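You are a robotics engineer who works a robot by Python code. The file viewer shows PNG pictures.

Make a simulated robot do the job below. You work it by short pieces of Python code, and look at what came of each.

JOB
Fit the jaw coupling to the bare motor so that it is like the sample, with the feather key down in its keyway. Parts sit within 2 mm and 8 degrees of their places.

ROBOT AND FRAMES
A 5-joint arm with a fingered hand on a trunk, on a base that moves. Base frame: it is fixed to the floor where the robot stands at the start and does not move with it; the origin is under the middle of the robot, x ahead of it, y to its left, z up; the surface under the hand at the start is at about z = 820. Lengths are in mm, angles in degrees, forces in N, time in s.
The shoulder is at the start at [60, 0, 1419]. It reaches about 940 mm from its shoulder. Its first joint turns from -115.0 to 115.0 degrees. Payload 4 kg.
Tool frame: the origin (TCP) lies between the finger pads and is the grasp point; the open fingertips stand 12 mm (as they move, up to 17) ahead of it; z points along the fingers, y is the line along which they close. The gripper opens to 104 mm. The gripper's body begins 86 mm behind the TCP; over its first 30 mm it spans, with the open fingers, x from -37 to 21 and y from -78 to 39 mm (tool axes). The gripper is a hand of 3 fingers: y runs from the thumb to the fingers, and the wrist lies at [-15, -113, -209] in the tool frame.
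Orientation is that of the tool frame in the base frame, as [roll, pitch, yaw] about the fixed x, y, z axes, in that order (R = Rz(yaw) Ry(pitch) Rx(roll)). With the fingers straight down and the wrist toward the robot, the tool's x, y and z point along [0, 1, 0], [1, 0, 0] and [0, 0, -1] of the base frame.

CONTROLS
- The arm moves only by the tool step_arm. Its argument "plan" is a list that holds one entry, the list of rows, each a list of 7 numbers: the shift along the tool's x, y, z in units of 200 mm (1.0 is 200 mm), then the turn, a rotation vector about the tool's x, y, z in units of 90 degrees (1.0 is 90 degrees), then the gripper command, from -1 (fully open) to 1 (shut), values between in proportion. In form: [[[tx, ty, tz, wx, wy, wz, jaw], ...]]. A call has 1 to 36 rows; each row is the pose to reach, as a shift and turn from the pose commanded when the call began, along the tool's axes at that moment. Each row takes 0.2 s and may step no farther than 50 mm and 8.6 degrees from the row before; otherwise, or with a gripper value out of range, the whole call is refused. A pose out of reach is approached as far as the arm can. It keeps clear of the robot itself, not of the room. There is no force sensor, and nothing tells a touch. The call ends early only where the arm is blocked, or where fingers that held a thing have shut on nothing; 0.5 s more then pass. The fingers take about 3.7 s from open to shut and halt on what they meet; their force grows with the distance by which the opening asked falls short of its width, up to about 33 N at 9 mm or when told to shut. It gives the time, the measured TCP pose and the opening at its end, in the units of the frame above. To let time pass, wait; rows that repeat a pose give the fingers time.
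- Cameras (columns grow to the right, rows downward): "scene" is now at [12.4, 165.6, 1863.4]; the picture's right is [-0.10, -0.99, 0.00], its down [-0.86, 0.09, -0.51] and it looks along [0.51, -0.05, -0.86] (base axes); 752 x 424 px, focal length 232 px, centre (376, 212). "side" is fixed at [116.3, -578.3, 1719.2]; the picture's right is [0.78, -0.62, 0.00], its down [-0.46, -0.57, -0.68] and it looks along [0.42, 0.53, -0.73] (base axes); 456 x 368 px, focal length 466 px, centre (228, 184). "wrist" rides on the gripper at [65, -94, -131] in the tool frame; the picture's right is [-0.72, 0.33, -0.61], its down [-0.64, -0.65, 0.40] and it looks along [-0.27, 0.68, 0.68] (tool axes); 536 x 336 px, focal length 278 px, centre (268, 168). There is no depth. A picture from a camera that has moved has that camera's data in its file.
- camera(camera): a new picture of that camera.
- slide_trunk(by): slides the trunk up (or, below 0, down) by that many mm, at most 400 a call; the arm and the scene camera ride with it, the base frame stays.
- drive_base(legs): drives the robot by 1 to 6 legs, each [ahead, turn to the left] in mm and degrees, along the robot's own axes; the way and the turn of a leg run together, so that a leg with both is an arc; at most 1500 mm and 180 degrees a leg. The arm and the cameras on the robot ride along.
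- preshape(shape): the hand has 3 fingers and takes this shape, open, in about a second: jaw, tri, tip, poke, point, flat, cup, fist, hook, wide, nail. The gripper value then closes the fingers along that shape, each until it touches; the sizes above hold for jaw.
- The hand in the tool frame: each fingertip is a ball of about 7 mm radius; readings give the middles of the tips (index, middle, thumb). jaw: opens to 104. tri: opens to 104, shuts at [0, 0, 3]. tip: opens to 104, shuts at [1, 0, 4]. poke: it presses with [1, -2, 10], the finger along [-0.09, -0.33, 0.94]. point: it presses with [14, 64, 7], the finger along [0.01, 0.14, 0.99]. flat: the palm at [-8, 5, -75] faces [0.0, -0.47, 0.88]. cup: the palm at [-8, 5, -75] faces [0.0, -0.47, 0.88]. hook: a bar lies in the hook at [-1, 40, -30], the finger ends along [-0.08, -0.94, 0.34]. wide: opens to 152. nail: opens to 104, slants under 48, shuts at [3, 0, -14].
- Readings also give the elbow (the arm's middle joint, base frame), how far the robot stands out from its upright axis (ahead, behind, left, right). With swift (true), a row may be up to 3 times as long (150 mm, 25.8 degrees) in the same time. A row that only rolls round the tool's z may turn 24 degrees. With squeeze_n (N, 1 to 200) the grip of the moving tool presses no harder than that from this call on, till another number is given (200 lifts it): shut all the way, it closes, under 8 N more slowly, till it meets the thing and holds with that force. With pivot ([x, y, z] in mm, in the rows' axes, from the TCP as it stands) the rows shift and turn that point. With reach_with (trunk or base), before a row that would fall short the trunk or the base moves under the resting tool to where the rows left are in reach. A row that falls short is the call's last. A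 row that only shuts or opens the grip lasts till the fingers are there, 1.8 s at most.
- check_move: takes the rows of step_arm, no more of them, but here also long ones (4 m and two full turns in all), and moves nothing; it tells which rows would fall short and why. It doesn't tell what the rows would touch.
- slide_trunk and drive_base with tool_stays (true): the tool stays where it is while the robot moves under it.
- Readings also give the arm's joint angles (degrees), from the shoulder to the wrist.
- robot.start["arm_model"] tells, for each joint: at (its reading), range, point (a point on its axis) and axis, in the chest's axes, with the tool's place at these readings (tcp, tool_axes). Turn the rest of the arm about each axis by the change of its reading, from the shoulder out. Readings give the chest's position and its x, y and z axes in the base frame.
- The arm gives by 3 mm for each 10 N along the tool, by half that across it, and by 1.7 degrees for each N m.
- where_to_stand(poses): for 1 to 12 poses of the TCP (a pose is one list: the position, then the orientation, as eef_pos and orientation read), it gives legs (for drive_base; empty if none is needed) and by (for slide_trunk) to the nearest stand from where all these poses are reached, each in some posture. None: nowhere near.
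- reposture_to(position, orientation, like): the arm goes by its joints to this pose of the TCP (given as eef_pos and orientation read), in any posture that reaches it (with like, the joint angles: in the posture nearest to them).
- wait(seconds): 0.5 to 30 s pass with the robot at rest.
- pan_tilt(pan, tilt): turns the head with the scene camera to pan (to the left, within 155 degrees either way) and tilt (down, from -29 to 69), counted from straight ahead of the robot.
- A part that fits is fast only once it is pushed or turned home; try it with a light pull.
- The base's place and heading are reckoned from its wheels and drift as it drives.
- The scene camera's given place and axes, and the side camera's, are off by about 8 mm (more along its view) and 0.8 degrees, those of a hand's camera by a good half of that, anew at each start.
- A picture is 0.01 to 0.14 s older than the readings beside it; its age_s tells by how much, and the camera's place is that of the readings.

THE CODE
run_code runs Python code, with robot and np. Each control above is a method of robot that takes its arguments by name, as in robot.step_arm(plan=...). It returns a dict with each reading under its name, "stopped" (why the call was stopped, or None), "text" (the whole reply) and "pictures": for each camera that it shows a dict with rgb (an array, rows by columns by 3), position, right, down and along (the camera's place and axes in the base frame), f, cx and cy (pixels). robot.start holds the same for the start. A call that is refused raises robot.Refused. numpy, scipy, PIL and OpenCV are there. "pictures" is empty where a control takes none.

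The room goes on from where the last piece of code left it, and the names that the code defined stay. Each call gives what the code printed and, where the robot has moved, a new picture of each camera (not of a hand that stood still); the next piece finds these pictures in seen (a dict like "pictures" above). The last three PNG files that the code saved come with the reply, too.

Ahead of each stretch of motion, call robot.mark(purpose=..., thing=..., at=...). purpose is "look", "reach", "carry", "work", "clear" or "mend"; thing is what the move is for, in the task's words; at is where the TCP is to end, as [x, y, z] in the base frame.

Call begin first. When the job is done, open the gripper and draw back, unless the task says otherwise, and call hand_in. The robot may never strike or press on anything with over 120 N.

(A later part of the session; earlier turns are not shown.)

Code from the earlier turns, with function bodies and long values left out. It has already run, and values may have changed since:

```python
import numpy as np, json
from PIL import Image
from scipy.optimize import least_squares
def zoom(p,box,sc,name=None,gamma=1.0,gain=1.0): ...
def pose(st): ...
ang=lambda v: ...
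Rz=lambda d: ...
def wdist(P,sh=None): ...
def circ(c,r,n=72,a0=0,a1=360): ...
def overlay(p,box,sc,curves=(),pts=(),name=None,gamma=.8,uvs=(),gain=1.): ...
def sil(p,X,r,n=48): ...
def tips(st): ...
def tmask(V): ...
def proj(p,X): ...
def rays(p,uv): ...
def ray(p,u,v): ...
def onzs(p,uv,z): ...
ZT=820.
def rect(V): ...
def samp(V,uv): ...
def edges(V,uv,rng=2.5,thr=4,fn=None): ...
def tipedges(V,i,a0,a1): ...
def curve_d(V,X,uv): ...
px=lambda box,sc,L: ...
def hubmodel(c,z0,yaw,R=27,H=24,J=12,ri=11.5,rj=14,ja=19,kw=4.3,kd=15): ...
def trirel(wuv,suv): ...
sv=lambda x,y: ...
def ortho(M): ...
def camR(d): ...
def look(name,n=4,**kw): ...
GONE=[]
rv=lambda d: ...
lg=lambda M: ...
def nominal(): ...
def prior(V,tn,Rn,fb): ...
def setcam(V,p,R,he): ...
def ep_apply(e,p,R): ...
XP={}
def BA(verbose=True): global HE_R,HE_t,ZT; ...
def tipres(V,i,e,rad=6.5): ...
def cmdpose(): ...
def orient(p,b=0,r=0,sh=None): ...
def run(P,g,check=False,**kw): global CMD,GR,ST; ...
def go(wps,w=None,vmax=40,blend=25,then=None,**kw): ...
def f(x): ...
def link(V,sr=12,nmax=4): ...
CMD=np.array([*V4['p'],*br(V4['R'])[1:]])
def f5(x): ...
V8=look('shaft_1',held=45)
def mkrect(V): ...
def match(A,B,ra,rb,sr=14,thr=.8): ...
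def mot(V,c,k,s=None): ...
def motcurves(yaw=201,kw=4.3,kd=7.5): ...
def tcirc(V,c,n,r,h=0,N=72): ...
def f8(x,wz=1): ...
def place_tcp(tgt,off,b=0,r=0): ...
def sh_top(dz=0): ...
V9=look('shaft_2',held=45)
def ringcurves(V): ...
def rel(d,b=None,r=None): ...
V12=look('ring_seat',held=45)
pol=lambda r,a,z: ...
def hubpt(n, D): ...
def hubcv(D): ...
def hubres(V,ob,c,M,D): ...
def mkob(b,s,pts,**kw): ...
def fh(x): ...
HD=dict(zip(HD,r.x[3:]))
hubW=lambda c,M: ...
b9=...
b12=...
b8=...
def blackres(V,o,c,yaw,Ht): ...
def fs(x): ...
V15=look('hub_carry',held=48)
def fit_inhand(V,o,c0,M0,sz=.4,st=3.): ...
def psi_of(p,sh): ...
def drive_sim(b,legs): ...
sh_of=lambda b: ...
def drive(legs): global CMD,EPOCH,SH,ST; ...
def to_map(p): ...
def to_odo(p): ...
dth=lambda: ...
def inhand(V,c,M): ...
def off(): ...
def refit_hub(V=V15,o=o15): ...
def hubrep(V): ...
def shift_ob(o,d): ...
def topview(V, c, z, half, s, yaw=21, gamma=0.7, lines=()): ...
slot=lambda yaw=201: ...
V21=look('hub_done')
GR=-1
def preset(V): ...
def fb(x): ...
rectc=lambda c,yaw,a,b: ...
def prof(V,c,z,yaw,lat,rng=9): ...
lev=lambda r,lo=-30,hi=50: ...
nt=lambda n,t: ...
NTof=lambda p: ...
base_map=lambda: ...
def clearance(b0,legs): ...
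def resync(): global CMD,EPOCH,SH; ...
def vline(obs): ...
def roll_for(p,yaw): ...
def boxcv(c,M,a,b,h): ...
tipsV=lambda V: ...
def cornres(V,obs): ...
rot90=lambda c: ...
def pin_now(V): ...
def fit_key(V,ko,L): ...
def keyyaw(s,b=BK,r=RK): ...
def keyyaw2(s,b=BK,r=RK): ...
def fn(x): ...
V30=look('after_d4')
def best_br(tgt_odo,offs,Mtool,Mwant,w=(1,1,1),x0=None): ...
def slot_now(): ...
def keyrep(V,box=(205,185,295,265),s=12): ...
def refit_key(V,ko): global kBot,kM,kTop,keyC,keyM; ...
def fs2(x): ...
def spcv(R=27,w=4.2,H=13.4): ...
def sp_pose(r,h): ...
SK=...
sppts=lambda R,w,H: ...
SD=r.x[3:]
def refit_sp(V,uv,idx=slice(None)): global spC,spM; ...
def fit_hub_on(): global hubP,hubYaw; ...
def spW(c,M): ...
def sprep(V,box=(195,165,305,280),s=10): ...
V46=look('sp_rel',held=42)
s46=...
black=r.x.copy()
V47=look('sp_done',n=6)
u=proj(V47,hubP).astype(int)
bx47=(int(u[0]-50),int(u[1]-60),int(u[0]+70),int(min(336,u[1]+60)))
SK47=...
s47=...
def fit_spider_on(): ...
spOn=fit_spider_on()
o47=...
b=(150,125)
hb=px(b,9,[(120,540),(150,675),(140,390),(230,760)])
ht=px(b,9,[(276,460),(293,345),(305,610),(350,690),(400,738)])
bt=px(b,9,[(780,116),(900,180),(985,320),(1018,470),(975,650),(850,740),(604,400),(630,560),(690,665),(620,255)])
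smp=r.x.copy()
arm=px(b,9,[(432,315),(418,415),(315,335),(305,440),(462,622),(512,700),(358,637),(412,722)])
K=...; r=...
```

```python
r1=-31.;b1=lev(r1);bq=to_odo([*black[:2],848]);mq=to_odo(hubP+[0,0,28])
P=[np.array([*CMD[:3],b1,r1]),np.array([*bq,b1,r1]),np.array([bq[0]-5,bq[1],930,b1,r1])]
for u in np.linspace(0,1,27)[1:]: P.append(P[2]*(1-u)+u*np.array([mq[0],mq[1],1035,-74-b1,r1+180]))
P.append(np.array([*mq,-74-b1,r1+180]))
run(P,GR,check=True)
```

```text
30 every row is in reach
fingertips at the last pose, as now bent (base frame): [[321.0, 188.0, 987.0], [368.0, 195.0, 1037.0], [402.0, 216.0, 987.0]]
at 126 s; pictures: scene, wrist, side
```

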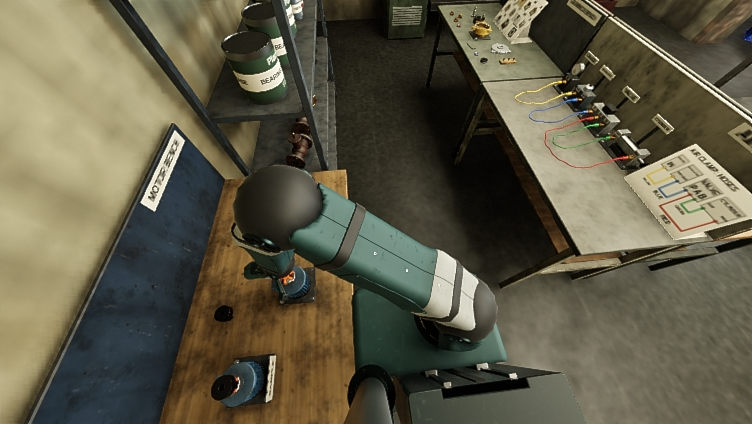

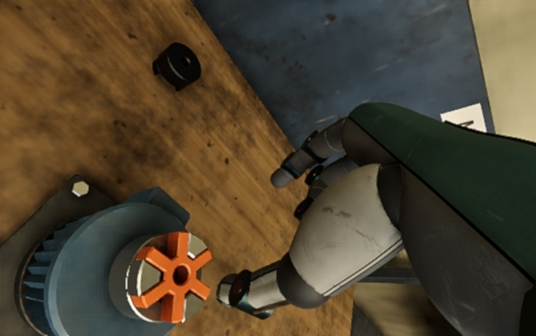

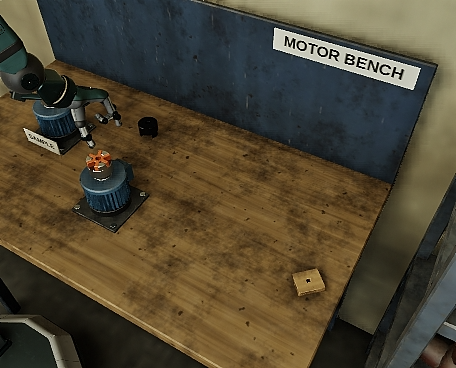

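```python
robot.mark(purpose='reach',thing='black coupling hub',at=[float(v) for v in bq])
ST=robot.preshape(shape='jaw');GR=-1;GONE.append('spider')
JAW=np.array([-2.4,-1.3,3.7])
t=place_tcp(to_odo([*black[:2],878]),JAW,b1,r1)-np.array([.8,2.2,-1.3])
go([(t[0]-25,t[1]-22,t[2]+60,b1+.3,r1),(*t,b1+.3,r1-.3)],w=72,vmax=38,blend=40)
V48=look('blk_1',n=6);preset(V48);link(V48,nmax=3);BA(False)
zoom(V48,(165,165,285,285),9,'a.png',.5);
```

```text
t 129.6 stop None tcp [585.4 372.2 880.6] psi,b,r [ 11.27   3.99 -30.92] w 71.5 tips [[5.8, 42.4, 3.5], [-11.1, 43.6, 3.6], [0.5, -43.8, 3.1]] q [-81.4, 89.5, 0.0, 49.2, 0.0, 0.3, -30.8] chest [-150.6, 291.0, 1359.8] base [-147.9, 289.9, -70.0]
err [-0.75  3.32 -1.36]
  pre_d3 27 [1.87 1.02] [0.5  0.62]
  shaft_2 20 [0.58 1.45] [0.2  0.46]
  shaft_1 20 [ 1.82 -1.62] [0.22 0.57]
  side 10 [ 1.92 -1.62] [0.42 0.33]
at 130 s; pictures: scene, wrist, side, a.png
```

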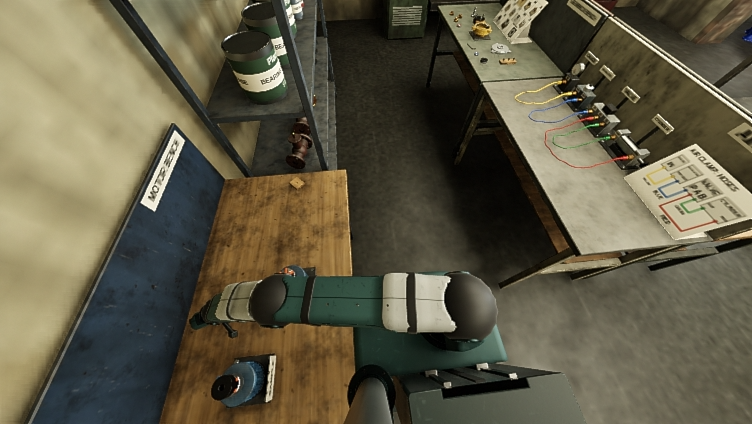

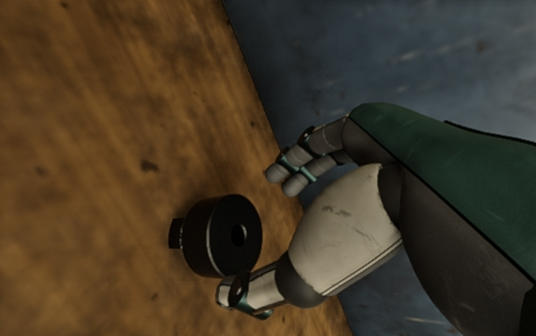

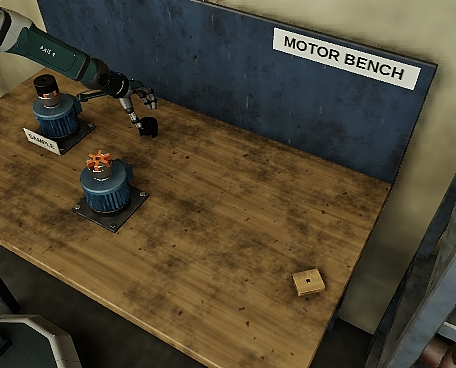

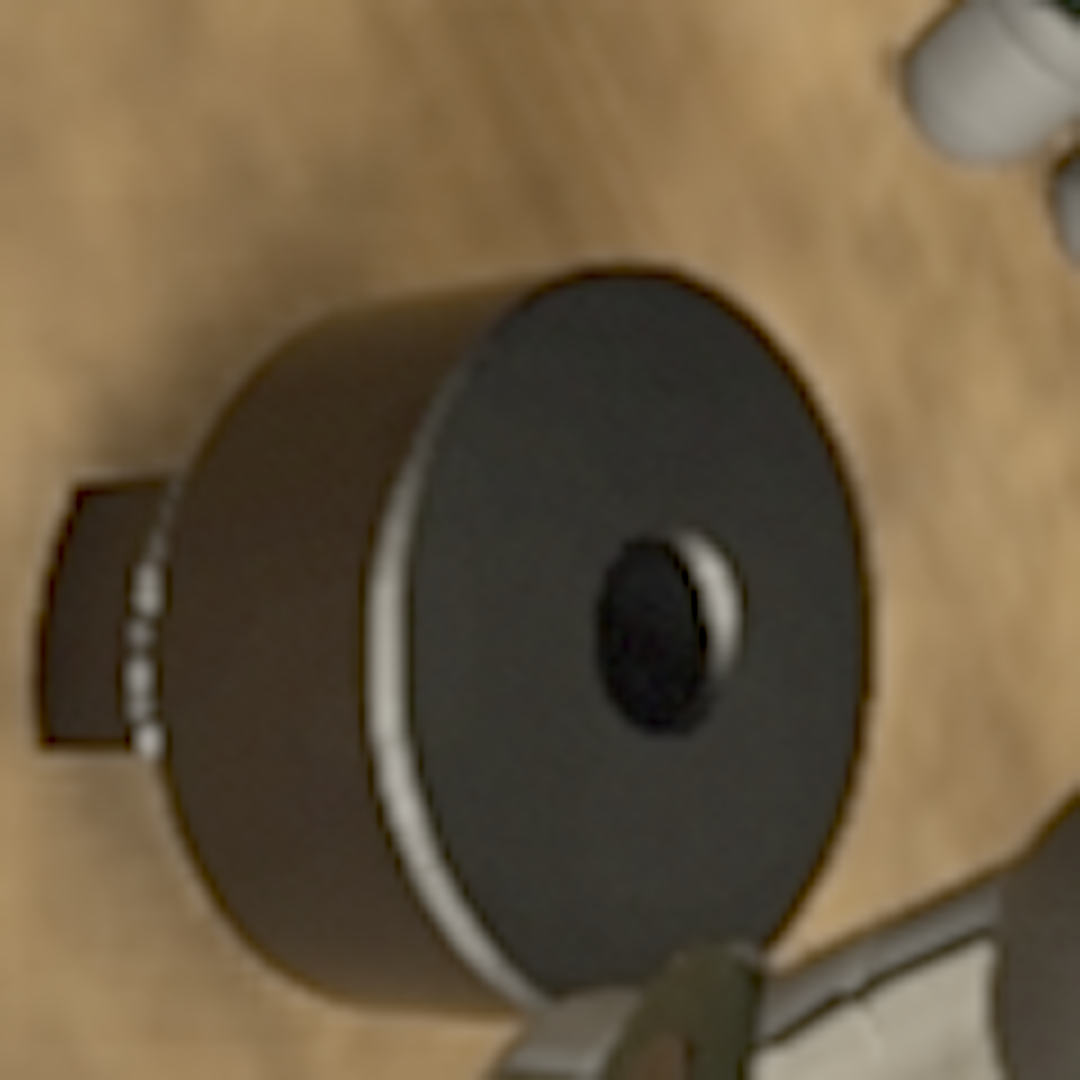

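```python
BD=dict(R=28.2,Ht=34.,Hj=13.,ja=19.5,Rj=28.,rh=7.)
def blkcv(D):
    # local: +x through the jaw that faces the camera, z=0 at the jaw ends
    cv=[circ((0,0,D['Ht']),D['R']-.3),circ((0,0,D['Hj']),D['R']),circ((0,0,D['Ht']),D['rh']),circ((0,0,0),D['Rj'])]
    for a in(0,120,240):
        o=circ((0,0,0),D['Rj'],8,a-D['ja'],a+D['ja']);up=[0,0,D['Hj']];cv.append(np.vstack([o[0]+up,o,o[-1]+up,o[-1],pol(14.8,a+11,0),pol(14.8,a-11,0),o[0]]))
    return cv
def blkpt(n,D): return pol(D['Rj'],{'A':0,'B':120,'C':240}[n[0]]+(1 if n[1]=='+' else -1)*D['ja'],D['Hj'] if n.endswith('u') else 0)
def blkres(V,ob,c,M,D):
    T=lambda X:np.array(X)@M.T+c;cv=blkcv(D);o=[curve_d(V,T(cv[i]),ob[k]) for k,i in(('top',0),('bot',1),('hole',2),('end',3)) if k in ob]
    return np.concatenate(o+[proj(V,T(blkpt(n,D)))-uv for n,uv in ob['pts'].items()])
k48=mkob((165,165),9,{'A-':(72,478),'A+':(33,752),'A-u':(180,470),'A+u':(150,757)},top=[(620,260),(740,312),(830,440),(875,620),(858,780),(795,925),(540,282),(385,650),(410,480),(420,870),(480,965)],bot=[(215,410),(290,335),(175,840),(235,940),(300,992)],end=[(30,680),(42,570)],hole=[(595,630),(620,550),(660,738),(615,705)])
conv=lambda o:dict(top=o['top'],pts={'A+':o['pts']['Lo+b'],'B-':o['pts']['Ro-b']})
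k21=mkob((108,15),14,{'A+':(195,712),'B-':(585,842),'A-':(93,545)},top=[(370,120),(560,180),(720,300),(805,480),(250,150)],bot=[(330,700),(450,755)])
OBS=[(V48,k48,1),(V21,k21,.7),(V8,conv(b8),.5),(V9,conv(b9),.5),(V12,conv(b12),.5)]
r=least_squares(lambda x:np.concatenate([w*blkres(V,o,np.array([x[0],x[1],ZT]),Rz(x[2]),dict(zip(BD,x[3:]))) for V,o,w in OBS]),[582,382,157,*BD.values()]);BD=dict(zip(BD,r.x[3:]));blk_=r.x[:3].copy();print(blk_,{k:round(float(v),2) for k,v in BD.items()},r.fun.std())
for V,o,w in OBS: print(V['name'],least_squares(lambda x:blkres(V,o,np.array([x[0],x[1],ZT]),Rz(x[2]),BD),blk_).x)
blkW=lambda c,M:[X@M.T+c for i,X in enumerate(blkcv(BD)) if i!=3]
overlay(V48,(165,165,285,285),9,blkW([*blk_[:2],ZT],Rz(blk_[2])),name='a.png',gamma=.5)
for r1 in(-20,-25,-30,-35,-40):
    b1=lev(r1);Rp=orient(place_tcp(to_odo([*blk_[:2],845]),JAW,b1,r1),b1,r1);Rq=orient(place_tcp(mq,JAW,-74-b1,r1+180),-74-b1,r1+180);d=lg(Rq@Rp.T);print(r1,'mismatch',round((d[2]+blk_[2]-200.9+60)%120-60,1))
```

```text
[579.23 380.2  158.56] {'R': 27.86, 'Ht': 36.8, 'Hj': 12.94, 'ja': 20.86, 'Rj': 27.91, 'rh': 7.14} 0.36550061371304926
blk_1 [579.22 380.15 158.56]
hub_done [579.78 380.71 158.82]
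shaft_1 [579.6  380.78 158.26]
shaft_2 [579.42 380.71 157.38]
ring_seat [579.64 380.8  157.58]
-20 mismatch 2.8
-25 mismatch 2.2
-30 mismatch 1.5
-35 mismatch 0.8
-40 mismatch 0.2
at 130 s; pictures: a.png
```

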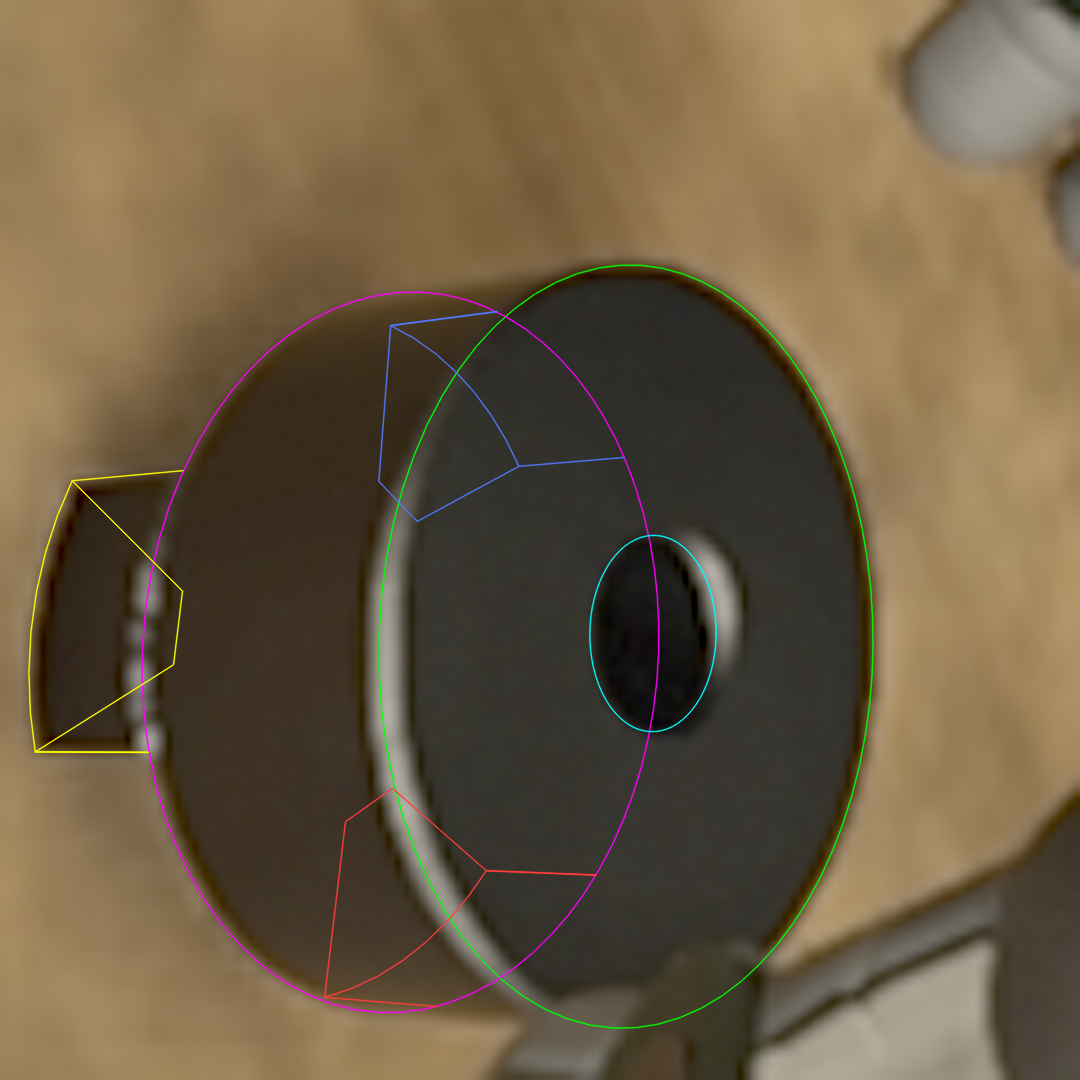

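```python
r1=-32.;b1=lev(r1);JAW=np.array([-2.2,-1.2,3.7])
t=place_tcp(to_odo([*blk_[:2],ZT+27.5]),JAW,b1,r1)-off();print(t,off())
robot.mark(purpose='reach',thing='black coupling hub',at=[float(v) for v in t])
go([(t[0],t[1],t[2]+18,b1+.3,r1-.3),(*t,b1+.3,r1-.3)],vmax=10,blend=6,then=[0,0],squeeze_n=22)
V49=look('blk_grip',n=6,held=45);preset(V49);link(V49,nmax=2);BA(False)
overlay(V49,(195,160,320,285),8,blkW([*blk_[:2],ZT],Rz(blk_[2]))[:4],name='a.png',gamma=.5);zoom(V49,(195,160,320,285),8,'b.png',.5)
print(V49['R'].T@(np.array([*blk_[:2],ZT+27.5])-V49['p']))
```

```text
[585.19 365.31 851.43] [-0.64  3.76 -0.97]
t 132.8 stop None tcp [583.4 365.7 846.4] psi,b,r [ 10.98   4.53 -31.71] w 46.1 tips [[6.2, 30.9, 4.1], [-12.3, 30.4, 3.7], [-0.6, -33.3, 2.8]] q [-81.0, 95.8, 0.0, 42.3, 0.0, 0.3, -31.8] chest [-150.8, 290.9, 1359.8] base [-147.9, 289.9, -70.0]
err [-1.79  0.39 -5.03]
  blk_1 26 [1.69 1.26] [0.27 0.38]
  pre_d3 24 [2.93 2.03] [0.75 0.46]
  side 4 [ 3.5  -0.48] [0.15 0.24]
[-1.68 -0.04  0.33]
at 133 s; pictures: scene, wrist, side, a.png, b.png
```

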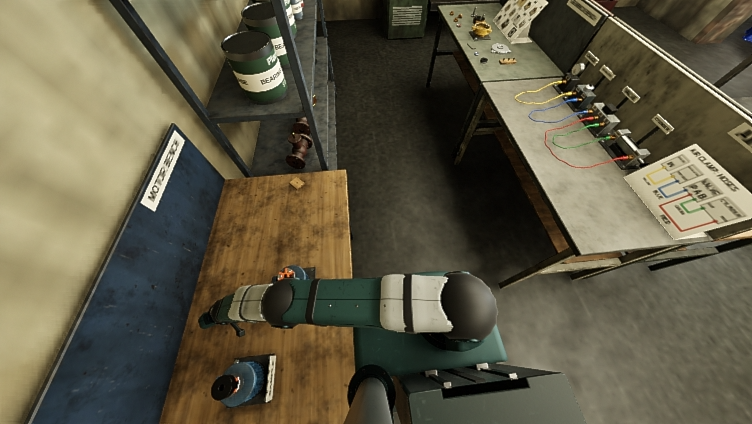

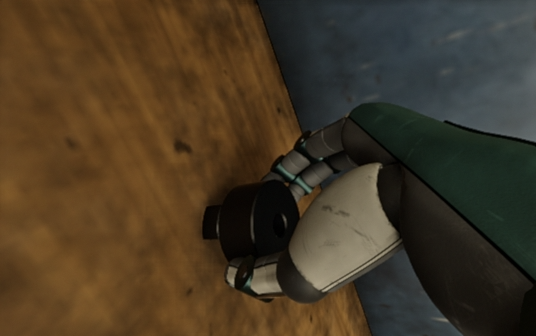

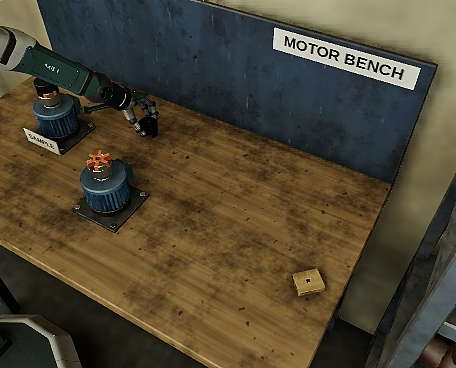

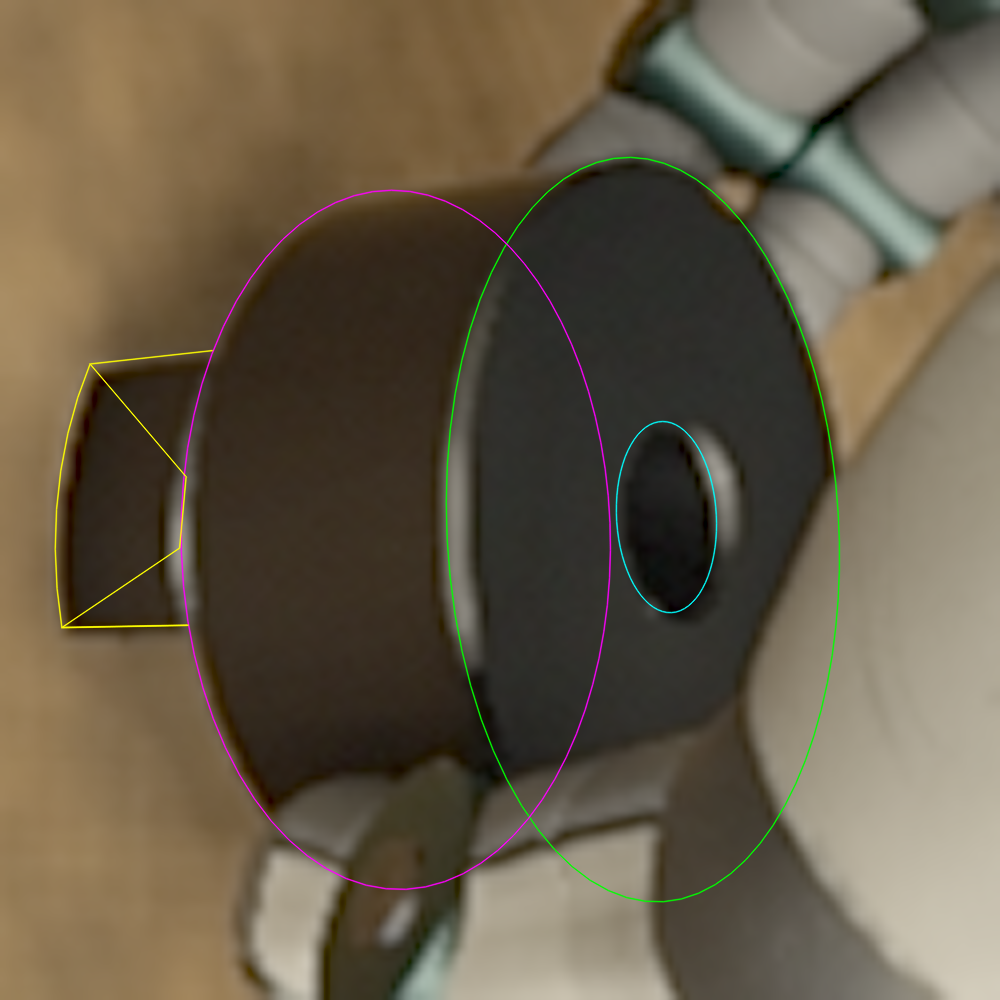

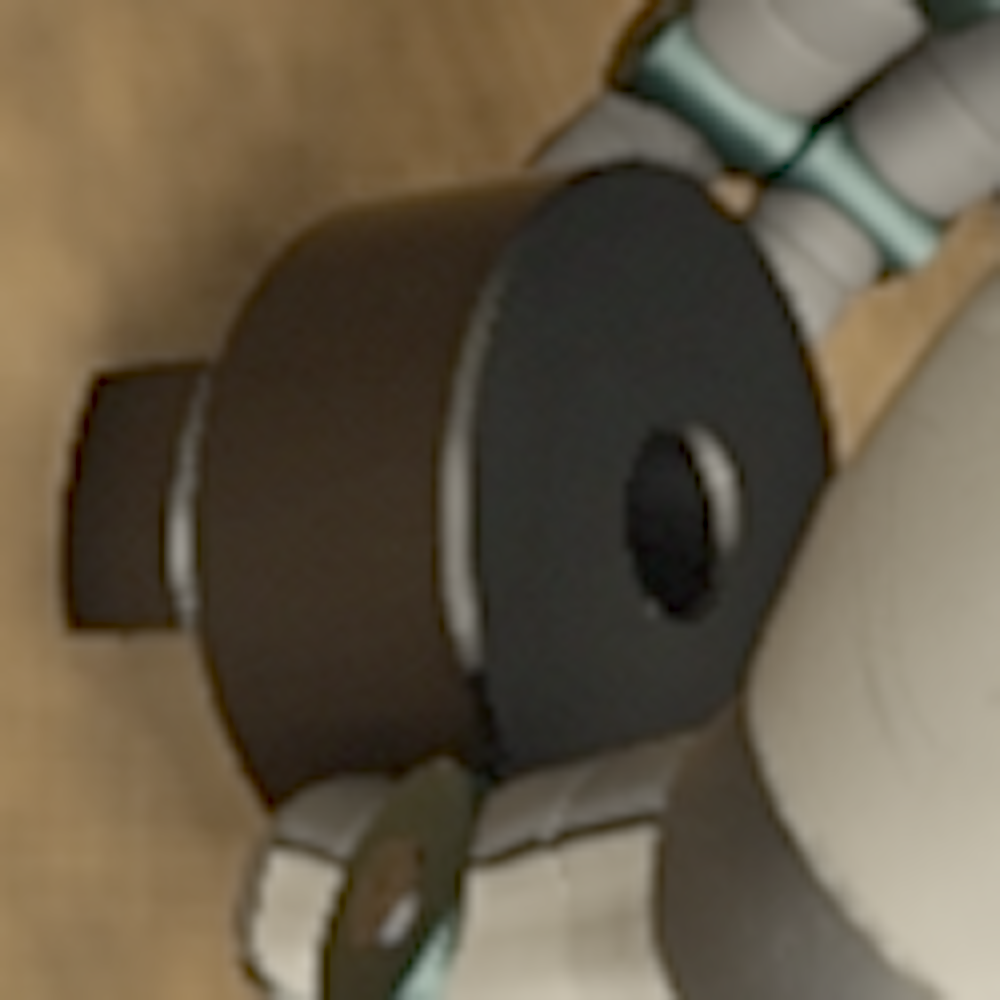

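```python
k49=mkob((195,160),8,{'A-':(94,368),'A+':(66,637),'A-u':(212,357),'A+u':(193,633)},top=[(630,157),(720,200),(790,300),(835,440),(560,185),(453,500),(470,350),(462,630)],bot=[(240,295),(295,228),(215,710),(255,795)],end=[(57,540),(68,450)],hole=[(622,515),(640,440),(675,620),(640,590)])
def refit_blk(V,o,sz=.3,st=1.):
    global bC,bM
    r=least_squares(lambda x:blkres(V49,k49,np.array([x[0],x[1],ZT]),Rz(x[2]),BD),blk_)
    c0=V49['R'].T@([*r.x[:2],ZT]-V49['p']);M0=V49['R'].T@Rz(r.x[2]);piv=np.array([0,0,24.])
    def mk(x): M=M0@rv(x[3:]);return c0+M0@(x[:3]+piv)-M@piv,M
    r=least_squares(lambda x:np.r_[blkres(V,o,*inhand(V,*mk(x)),BD)/.45,x[2]/sz,x[3:5]/st],np.zeros(6));bC,bM=mk(r.x);print('black shift',r.x,round(r.fun.std(),2))
refit_blk(V49,k49)
spP=np.array([spOn[0],spOn[1],hubP[2]]);spYaw=200.8
Rq=Rz(dth())@orient(mq,-74-b1,r1+180);ya=ang((Rq@bM)[:,0]);want=spYaw+120*np.round((ya-spYaw)/120);print(ya,want)
bb,rr=best_br(to_odo(spP+[0,0,14]),bC,bM,Rz(want),w=np.array([1,1,2]),x0=[-74-b1,r1+180])
t=place_tcp(to_odo(spP+[0,0,14+16]),bC,bb,rr)-np.array([0,2.,-2.])
N=36;sm=lambda x:np.clip(x,0,1)**2*(3-2*np.clip(x,0,1))
v=np.r_[0,0,np.minimum(1,np.minimum(np.arange(1,32),np.arange(31,0,-1))/4.),0,0,0];u=np.cumsum(v)/v.sum();i=np.arange(1,N+1)
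P=np.zeros((N,5));A=CMD.copy();B=np.array([*t,bb,rr]);P[:]=A+(B-A)*u[:,None]
P[:,2]=A[2]+(1048-A[2])*sm(i/17)+(B[2]-1048)*sm((i-28)/8)
print(wdist(P).round().max(),P[::5].round(0));run(P,GR,check=True)
```

```text
black shift [ 0.3   0.04  0.23 -0.07 -0.19  0.06] 0.56
-36.144684261696916 -39.19999999999999
b,r [-78.52 151.6 ] ang err [-1.92 -1.42  0.62]
672.0 [[ 585.  365.  853.    5.  -32.]
 [ 565.  350.  908.   -3.  -16.]
 [ 525.  320.  992.  -17.   17.]
 [ 486.  290. 1046.  -32.   50.]
 [ 446.  260. 1048.  -47.   83.]
 [ 406.  230. 1048.  -62.  115.]
 [ 368.  201. 1040.  -76.  147.]
 [ 362.  197. 1023.  -79.  152.]]
36 would fall short: row 29 (row 29: the arm can't take that pose from this posture; short by 12.0 mm and 352.0 degrees; another posture of the arm reaches the last pose; with reach_with the robot looks for a place from which the rows are in reach)
fingertips at the last pose, as now bent (base frame): [[334.0, 185.0, 1016.0], [330.0, 202.0, 1022.0], [394.0, 209.0, 1018.0]]
at 133 s; pictures: scene, wrist, side
```

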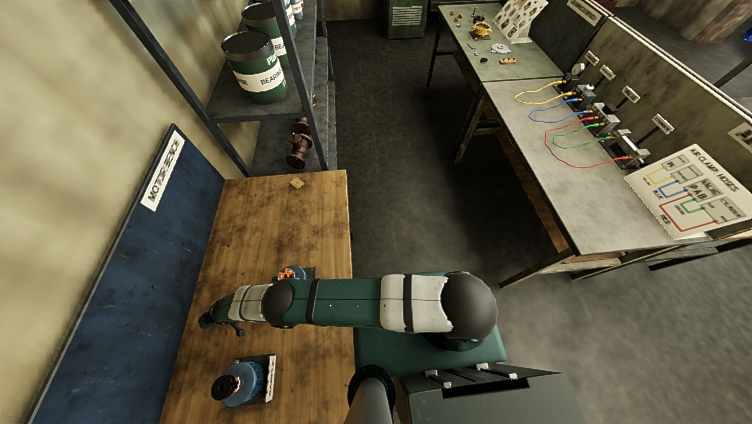

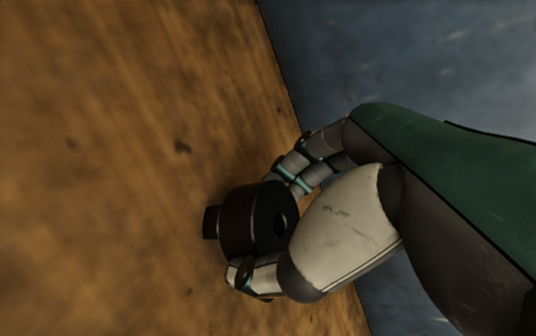

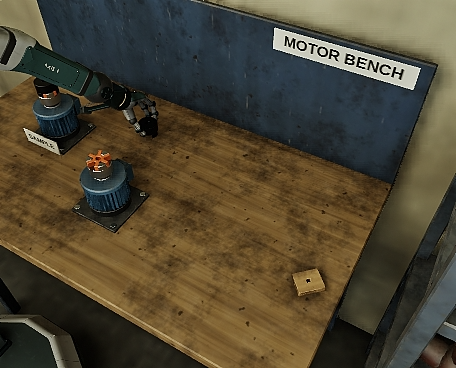

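```python
def mkrows(P,g,base=None):
    p0,Rc=base if base is not None else pose(ST);rows=[];prev=np.zeros(3)
    for i,w in enumerate(P):
        v=lg(Rc.T@orient(w[:3],w[3],w[4]));n=np.linalg.norm(v)
        if n>90 and np.linalg.norm(v*(1-360/n)-prev)<np.linalg.norm(v-prev): v=v*(1-360/n)
        prev=v;rows.append([*map(float,Rc.T@(w[:3]-p0)/200),*map(float,v/90),float(g[i] if hasattr(g,'__len__') else g)])
    return rows
print(least_squares(lambda x:blkres(V49,k49,np.array([x[0],x[1],ZT]),Rz(x[2]),BD),blk_).x)
rows=mkrows(P,GR,cmdpose());print(np.linalg.norm(np.diff(np.array(rows)[:,3:6],axis=0),axis=1).max()*90,max(np.linalg.norm(lg(rv(np.array(a[3:6])*90).T@rv(np.array(b[3:6])*90))) for a,b in zip(rows,rows[1:])))
txt=robot.check_move(plan=[rows])['text'];print(txt)
if txt.startswith('every row'):
    robot.mark(purpose='carry',thing='black coupling hub',at=[362,197,993])
    run(P,GR)
    GONE.append('black')
    V50=look('blk_over',n=6,held=50);preset(V50);link(V50,nmax=5);BA(False)
    zoom(V50,(0,0,536,336),2.5,'b.png',.6)
```

```text
[579.57 380.01 159.49]
9.771799916408998 7.864854070614417
every row is in reach
fingertips at the last pose, as now bent (base frame): [[334.0, 185.0, 1016.0], [330.0, 202.0, 1022.0], [394.0, 209.0, 1018.0]]
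t 140.3 stop None tcp [ 362.8  198.8 1021.1] psi,b,r [175.38   5.03 -28.45] w 44.3 tips [[6.2, 30.9, 4.1], [-11.3, 29.9, 4.2], [-0.6, -33.3, 2.8]] q [-65.5, 71.4, 0.0, 60.7, 0.0, 89.8, 151.6] chest [-150.4, 290.8, 1359.8] base [-147.9, 289.9, -70.0]
err [ 0.77  2.14 -2.08]
  after_d1 4 [ 2.56 -9.17] [0.25 0.56]
  side 2 [-1.7   4.42] [2.09 6.36]
at 140 s; pictures: scene, wrist, side, b.png
```

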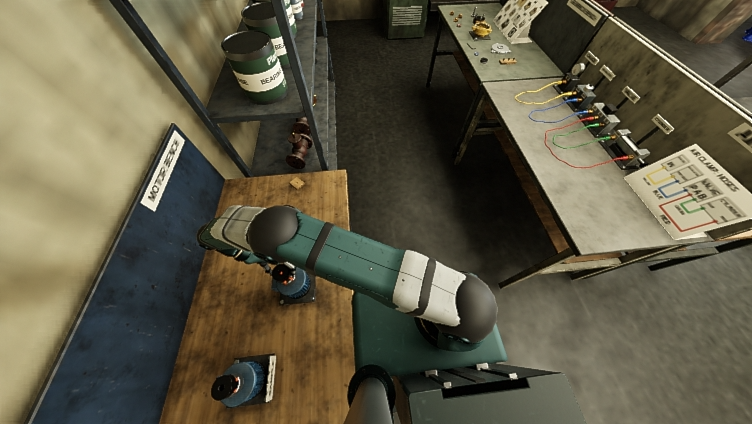

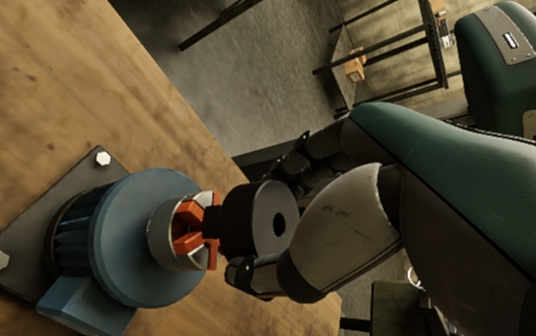

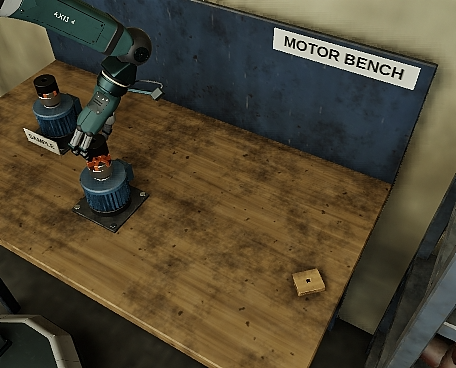

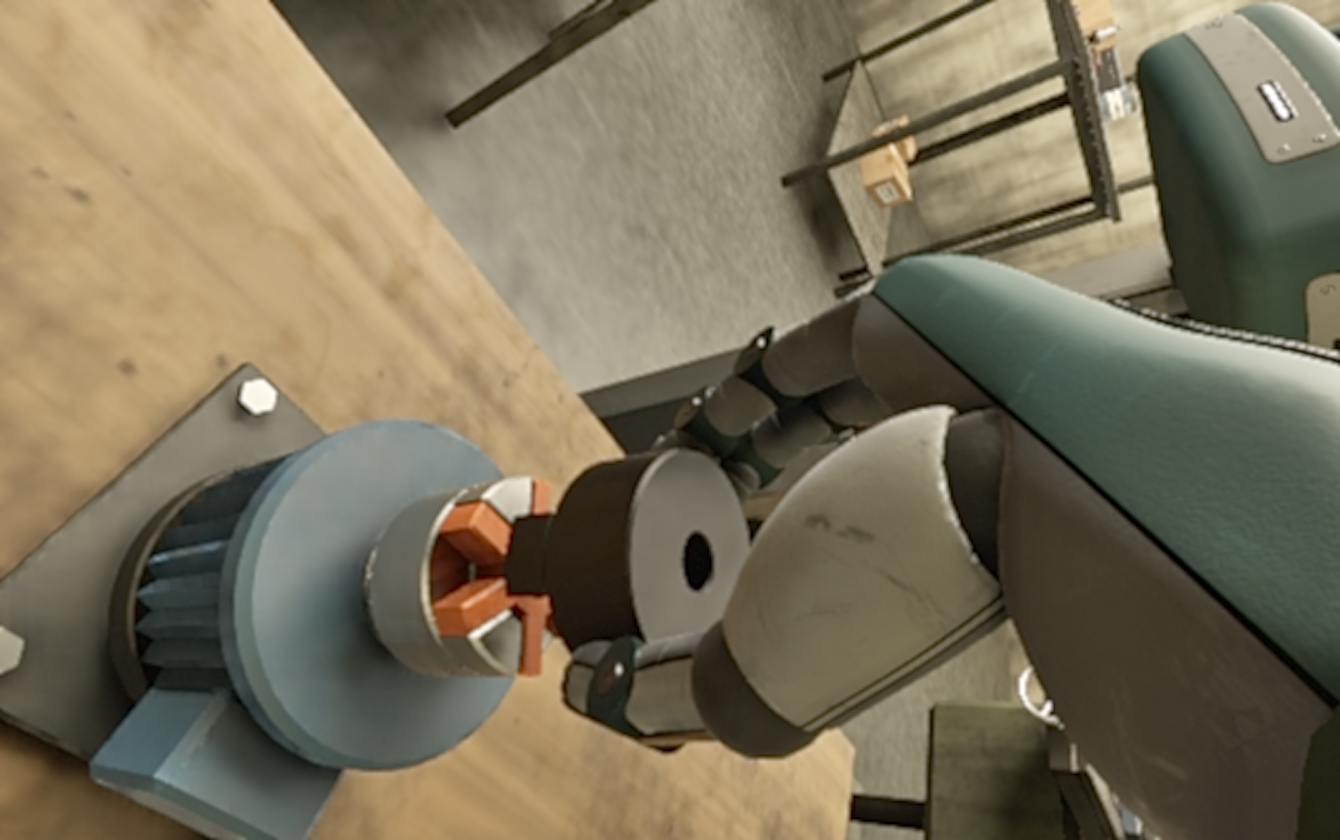

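```python
print(XP)
box=(110,150,320,300)
zoom(V50,box,6,'a.png',.7)
c,M=inhand(V50,bC,bM)
print(c,M)
overlay(V50,box,6,blkW(c,M)+hubW(hubP-[0,0,HD['H']],Rz(hubYaw))+spW(spP,Rz(spYaw-180)),name='b.png',gamma=.7);
Image.fromarray(V50['rgb']).resize((1072,672)).save('c.png')
```

```text
{'mx': np.float64(358.20607721110474), 'my': np.float64(209.83368424562576), 'zs': np.float64(964.0016271349058), 'rs': np.float64(11.853918816556815), 'zc': np.float64(930.2383967490925), 'rc': np.float64(22.04984786370468), 'zk': np.float64(925.4167779137244), 'rk': np.float64(53.827978388792424), 'bx': np.float64(580.4577371892292), 'by': np.float64(-266.6996170581519), 'bz': np.float64(833.3293628340605), 'byaw': np.float64(-26.04913750888321), 'ba': np.float64(29.9167509064022), 'bb': np.float64(24.858539690329625), 'ha': np.float64(4.638240434290567), 'hb': np.float64(4.018568813655484), 'kx': np.float64(580.799770740175), 'ky': np.float64(-266.6146290156777), 'kz': np.float64(848.1232490556176), 'ka': np.float64(3.913498225757696), 'kb': np.float64(3.2430423335799445)}
[357.93 210.3  994.26] [[ 0.78  0.62  0.01]
 [-0.62  0.78  0.04]
 [ 0.02 -0.04  1.  ]]
at 140 s; pictures: a.png, b.png, c.png
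```

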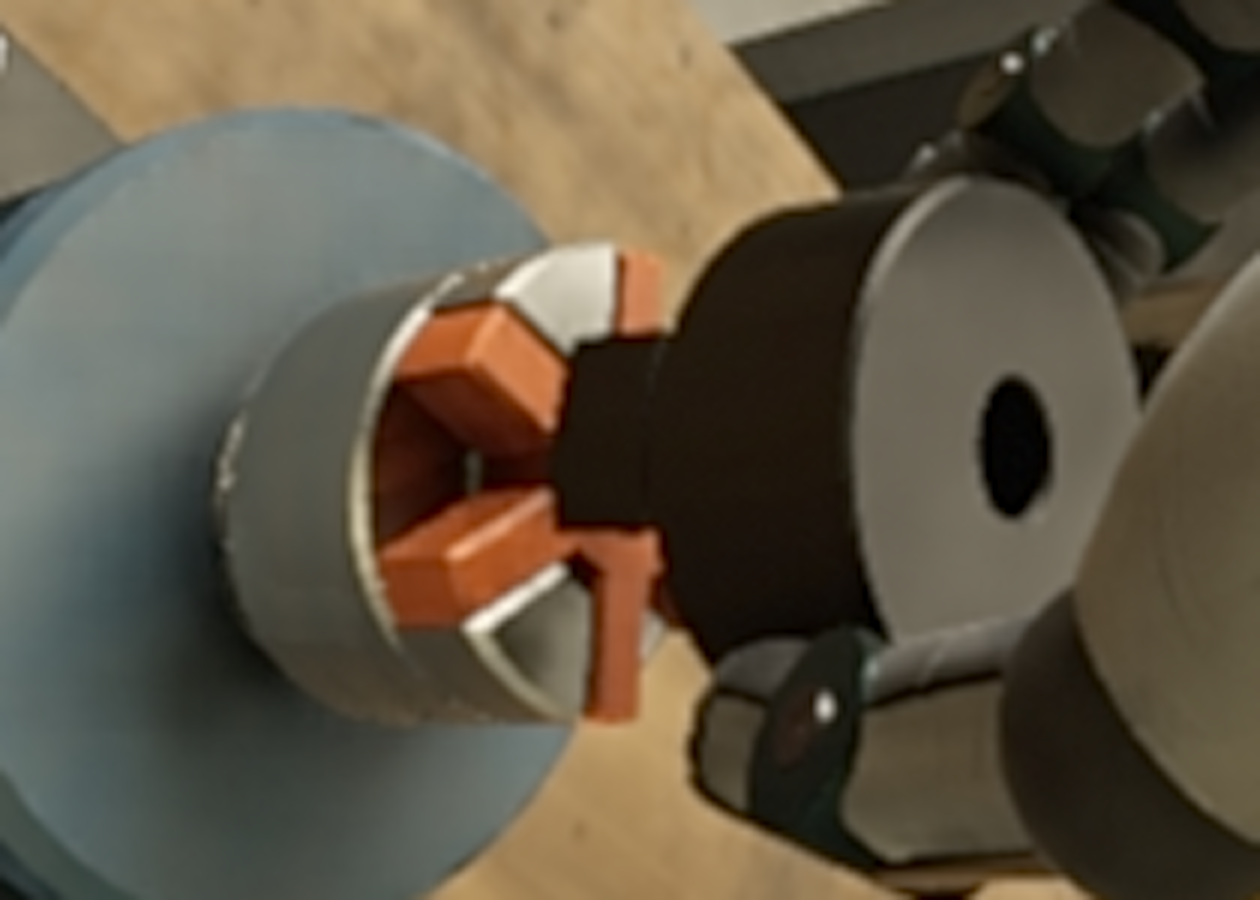

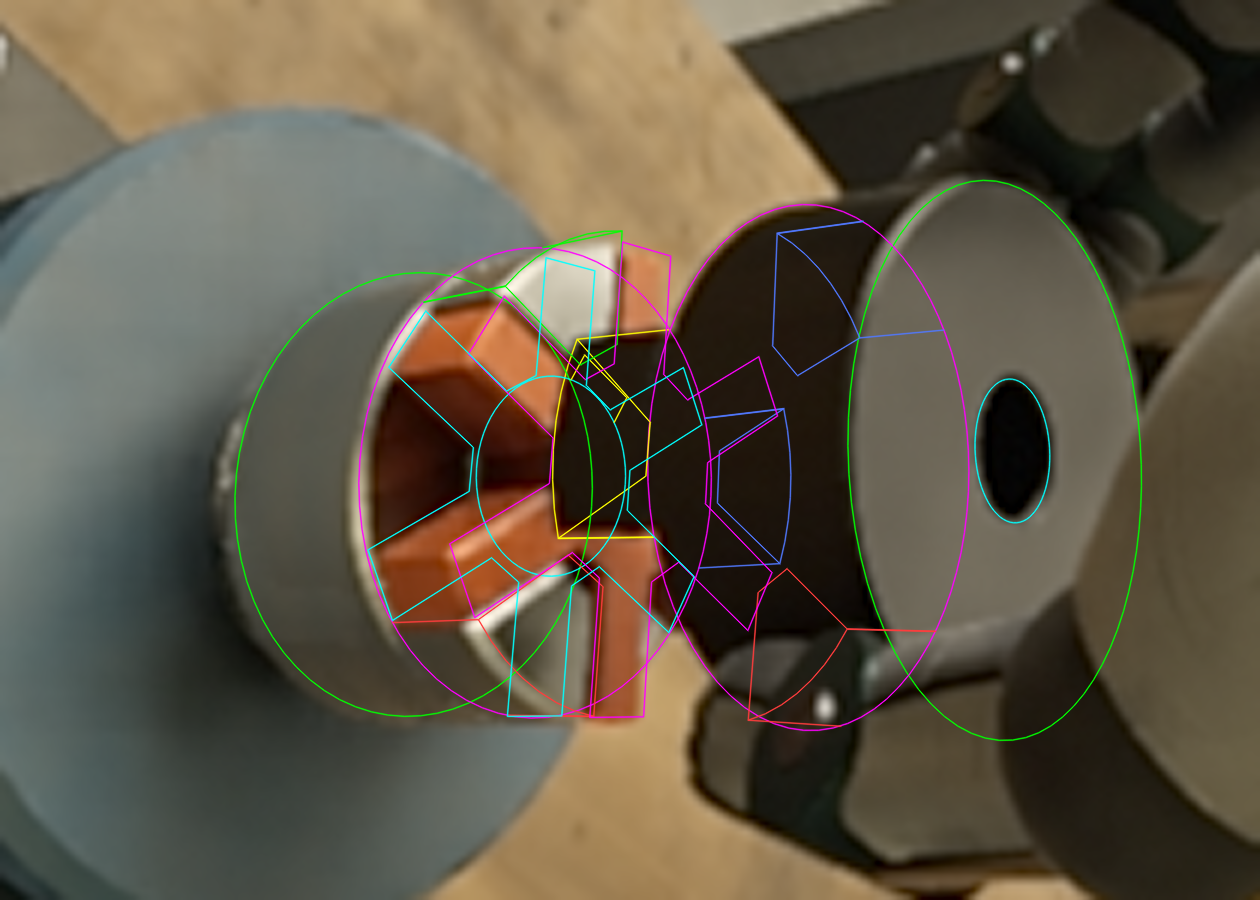

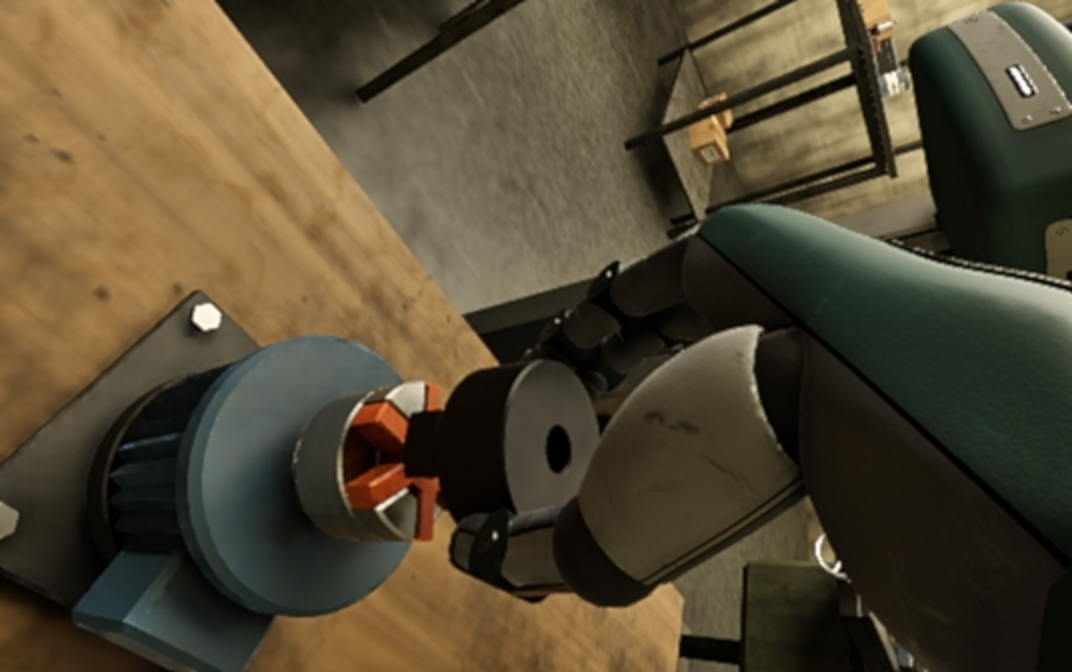

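```python
zoom(V50,(140,180,240,280),10,'a.png',.7)
zoom(V50,(195,160,315,280),8,'b.png',.45);
```

```text
at 140 s; pictures: a.png, b.png
```

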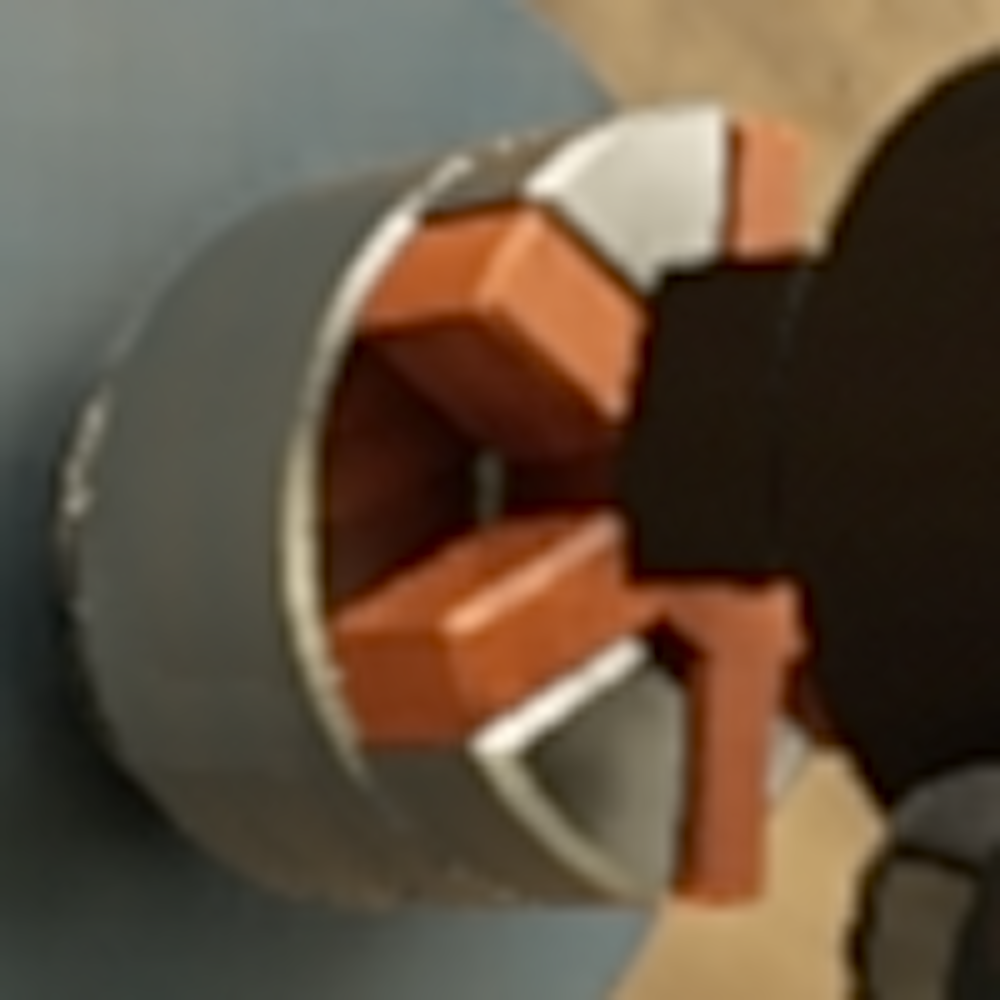

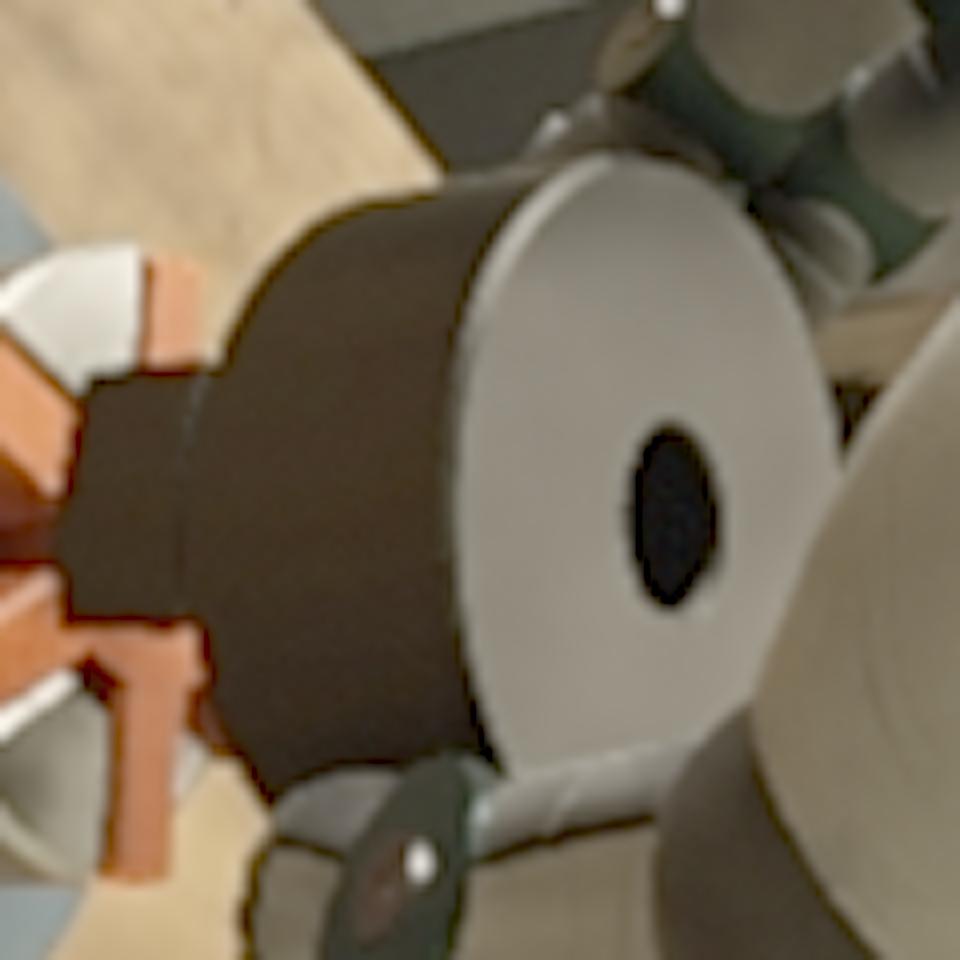

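```python
def stackfit(V,sp,ho,prior=1.,show=True):
    # pose of the spider/hub relative to the camera as it is set: shift + yaw
    def f(x):
        M=Rz(x[3]);d=x[:3]
        o=[proj(V,spP+d+M@Rz(a)@[SD[0],s*SD[1],SD[2]*t])-uv for (a,s,t),uv in sp]
        o.append(hubres(V,ho,hubP+d+[x[4],x[5],-HD['H']],Rz(hubYaw+x[3]),HD))
        return np.r_[np.concatenate(o)/.45,x[2]/prior,x[4:6]/.4]
    r=least_squares(f,np.zeros(6));C=np.linalg.inv(r.jac.T@r.jac)
    if show:print('stack shift',r.x,'sd',np.sqrt(np.diag(C)),'rms',r.fun.std())
    return r.x
b_=(140,180)
sp50=[(k,px(b_,10,v)) for k,v in [((-69.2,1,1),(478,312)),((-69.2,-1,1),(526,207)),((-69.2,1,0),(355,330)),((-69.2,-1,0),(418,225)),((-9.2,-1,1),(443,625)),((-9.2,1,1),(470,738)),((-9.2,-1,0),(330,632)),((-9.2,1,0),(362,742)),((-129.2,1,1),(735,118)),((-129.2,-1,1),(802,128)),((50.8,-1,1),(680,900)),((50.8,1,1),(760,902))]]
h50=mkob(b_,10,{'Ro+':(524,195),'Ro-':(725,103),'Fo-':(470,748),'Fo+':(668,905)},top=[(285,540),(294,440),(327,320),(302,690),(392,215)],bot=[(80,600),(152,290),(130,770),(200,855)])
for pr in(.3,1,5):x=stackfit(V50,sp50,h50,pr)
x50=stackfit(V50,sp50,h50,1)
k50=mkob((195,160),8,{'A-':(88,375),'A+':(68,622),'A-u':(205,366),'A+u':(192,622)},top=[(630,152),(720,185),(790,285),(835,430),(555,175),(452,500),(462,340),(460,630)],bot=[(245,315),(300,235),(220,710),(262,790)],end=[(58,530),(70,450)],hole=[(626,515),(668,420),(722,520),(668,610),(640,445),(700,580)])
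refit_blk(V50,k50)
c,M=inhand(V50,bC,bM);print(c,c-(spP+x50[:3]),'yaw',ang(M[:2,0]),'want',-39.2+x50[3],'axis',M[:,2])
box=(110,150,320,300)
overlay(V50,box,6,blkW(c,M)+hubW(hubP+x50[:3]+[x50[4],x50[5],-HD['H']],Rz(hubYaw+x50[3]))+spW(spP+x50[:3],Rz(spYaw-180+x50[3]))+[motcurves()[2]+x50[:3]],name='b.png',gamma=.7);
zoom(V49,(195,160,315,280),8,'a.png',.45);
```

```text
stack shift [ 0.2   0.72 -0.63  0.07  1.08 -0.36] sd [0.21 0.14 0.25 0.22 0.14 0.14] rms 1.6597743275490657
stack shift [-0.58  1.16 -1.72  0.07  1.17 -0.4 ] sd [0.32 0.2  0.42 0.22 0.15 0.15] rms 1.5838583133794035
stack shift [-0.83  1.3  -2.07  0.07  1.2  -0.41] sd [0.35 0.21 0.46 0.22 0.15 0.15] rms 1.5592272736359434
stack shift [-0.58  1.16 -1.72  0.07  1.17 -0.4 ] sd [0.32 0.2  0.42 0.22 0.15 0.15] rms 1.5838583133794035
black shift [-0.21 -0.47  0.06  0.03  0.71  0.54] 1.48
[356.53 210.48 993.88] [-0.92 -0.86 31.46] yaw -38.06357320238038 want -39.132896226560675 axis [0.02 0.03 1.  ]
at 140 s; pictures: b.png, a.png
```

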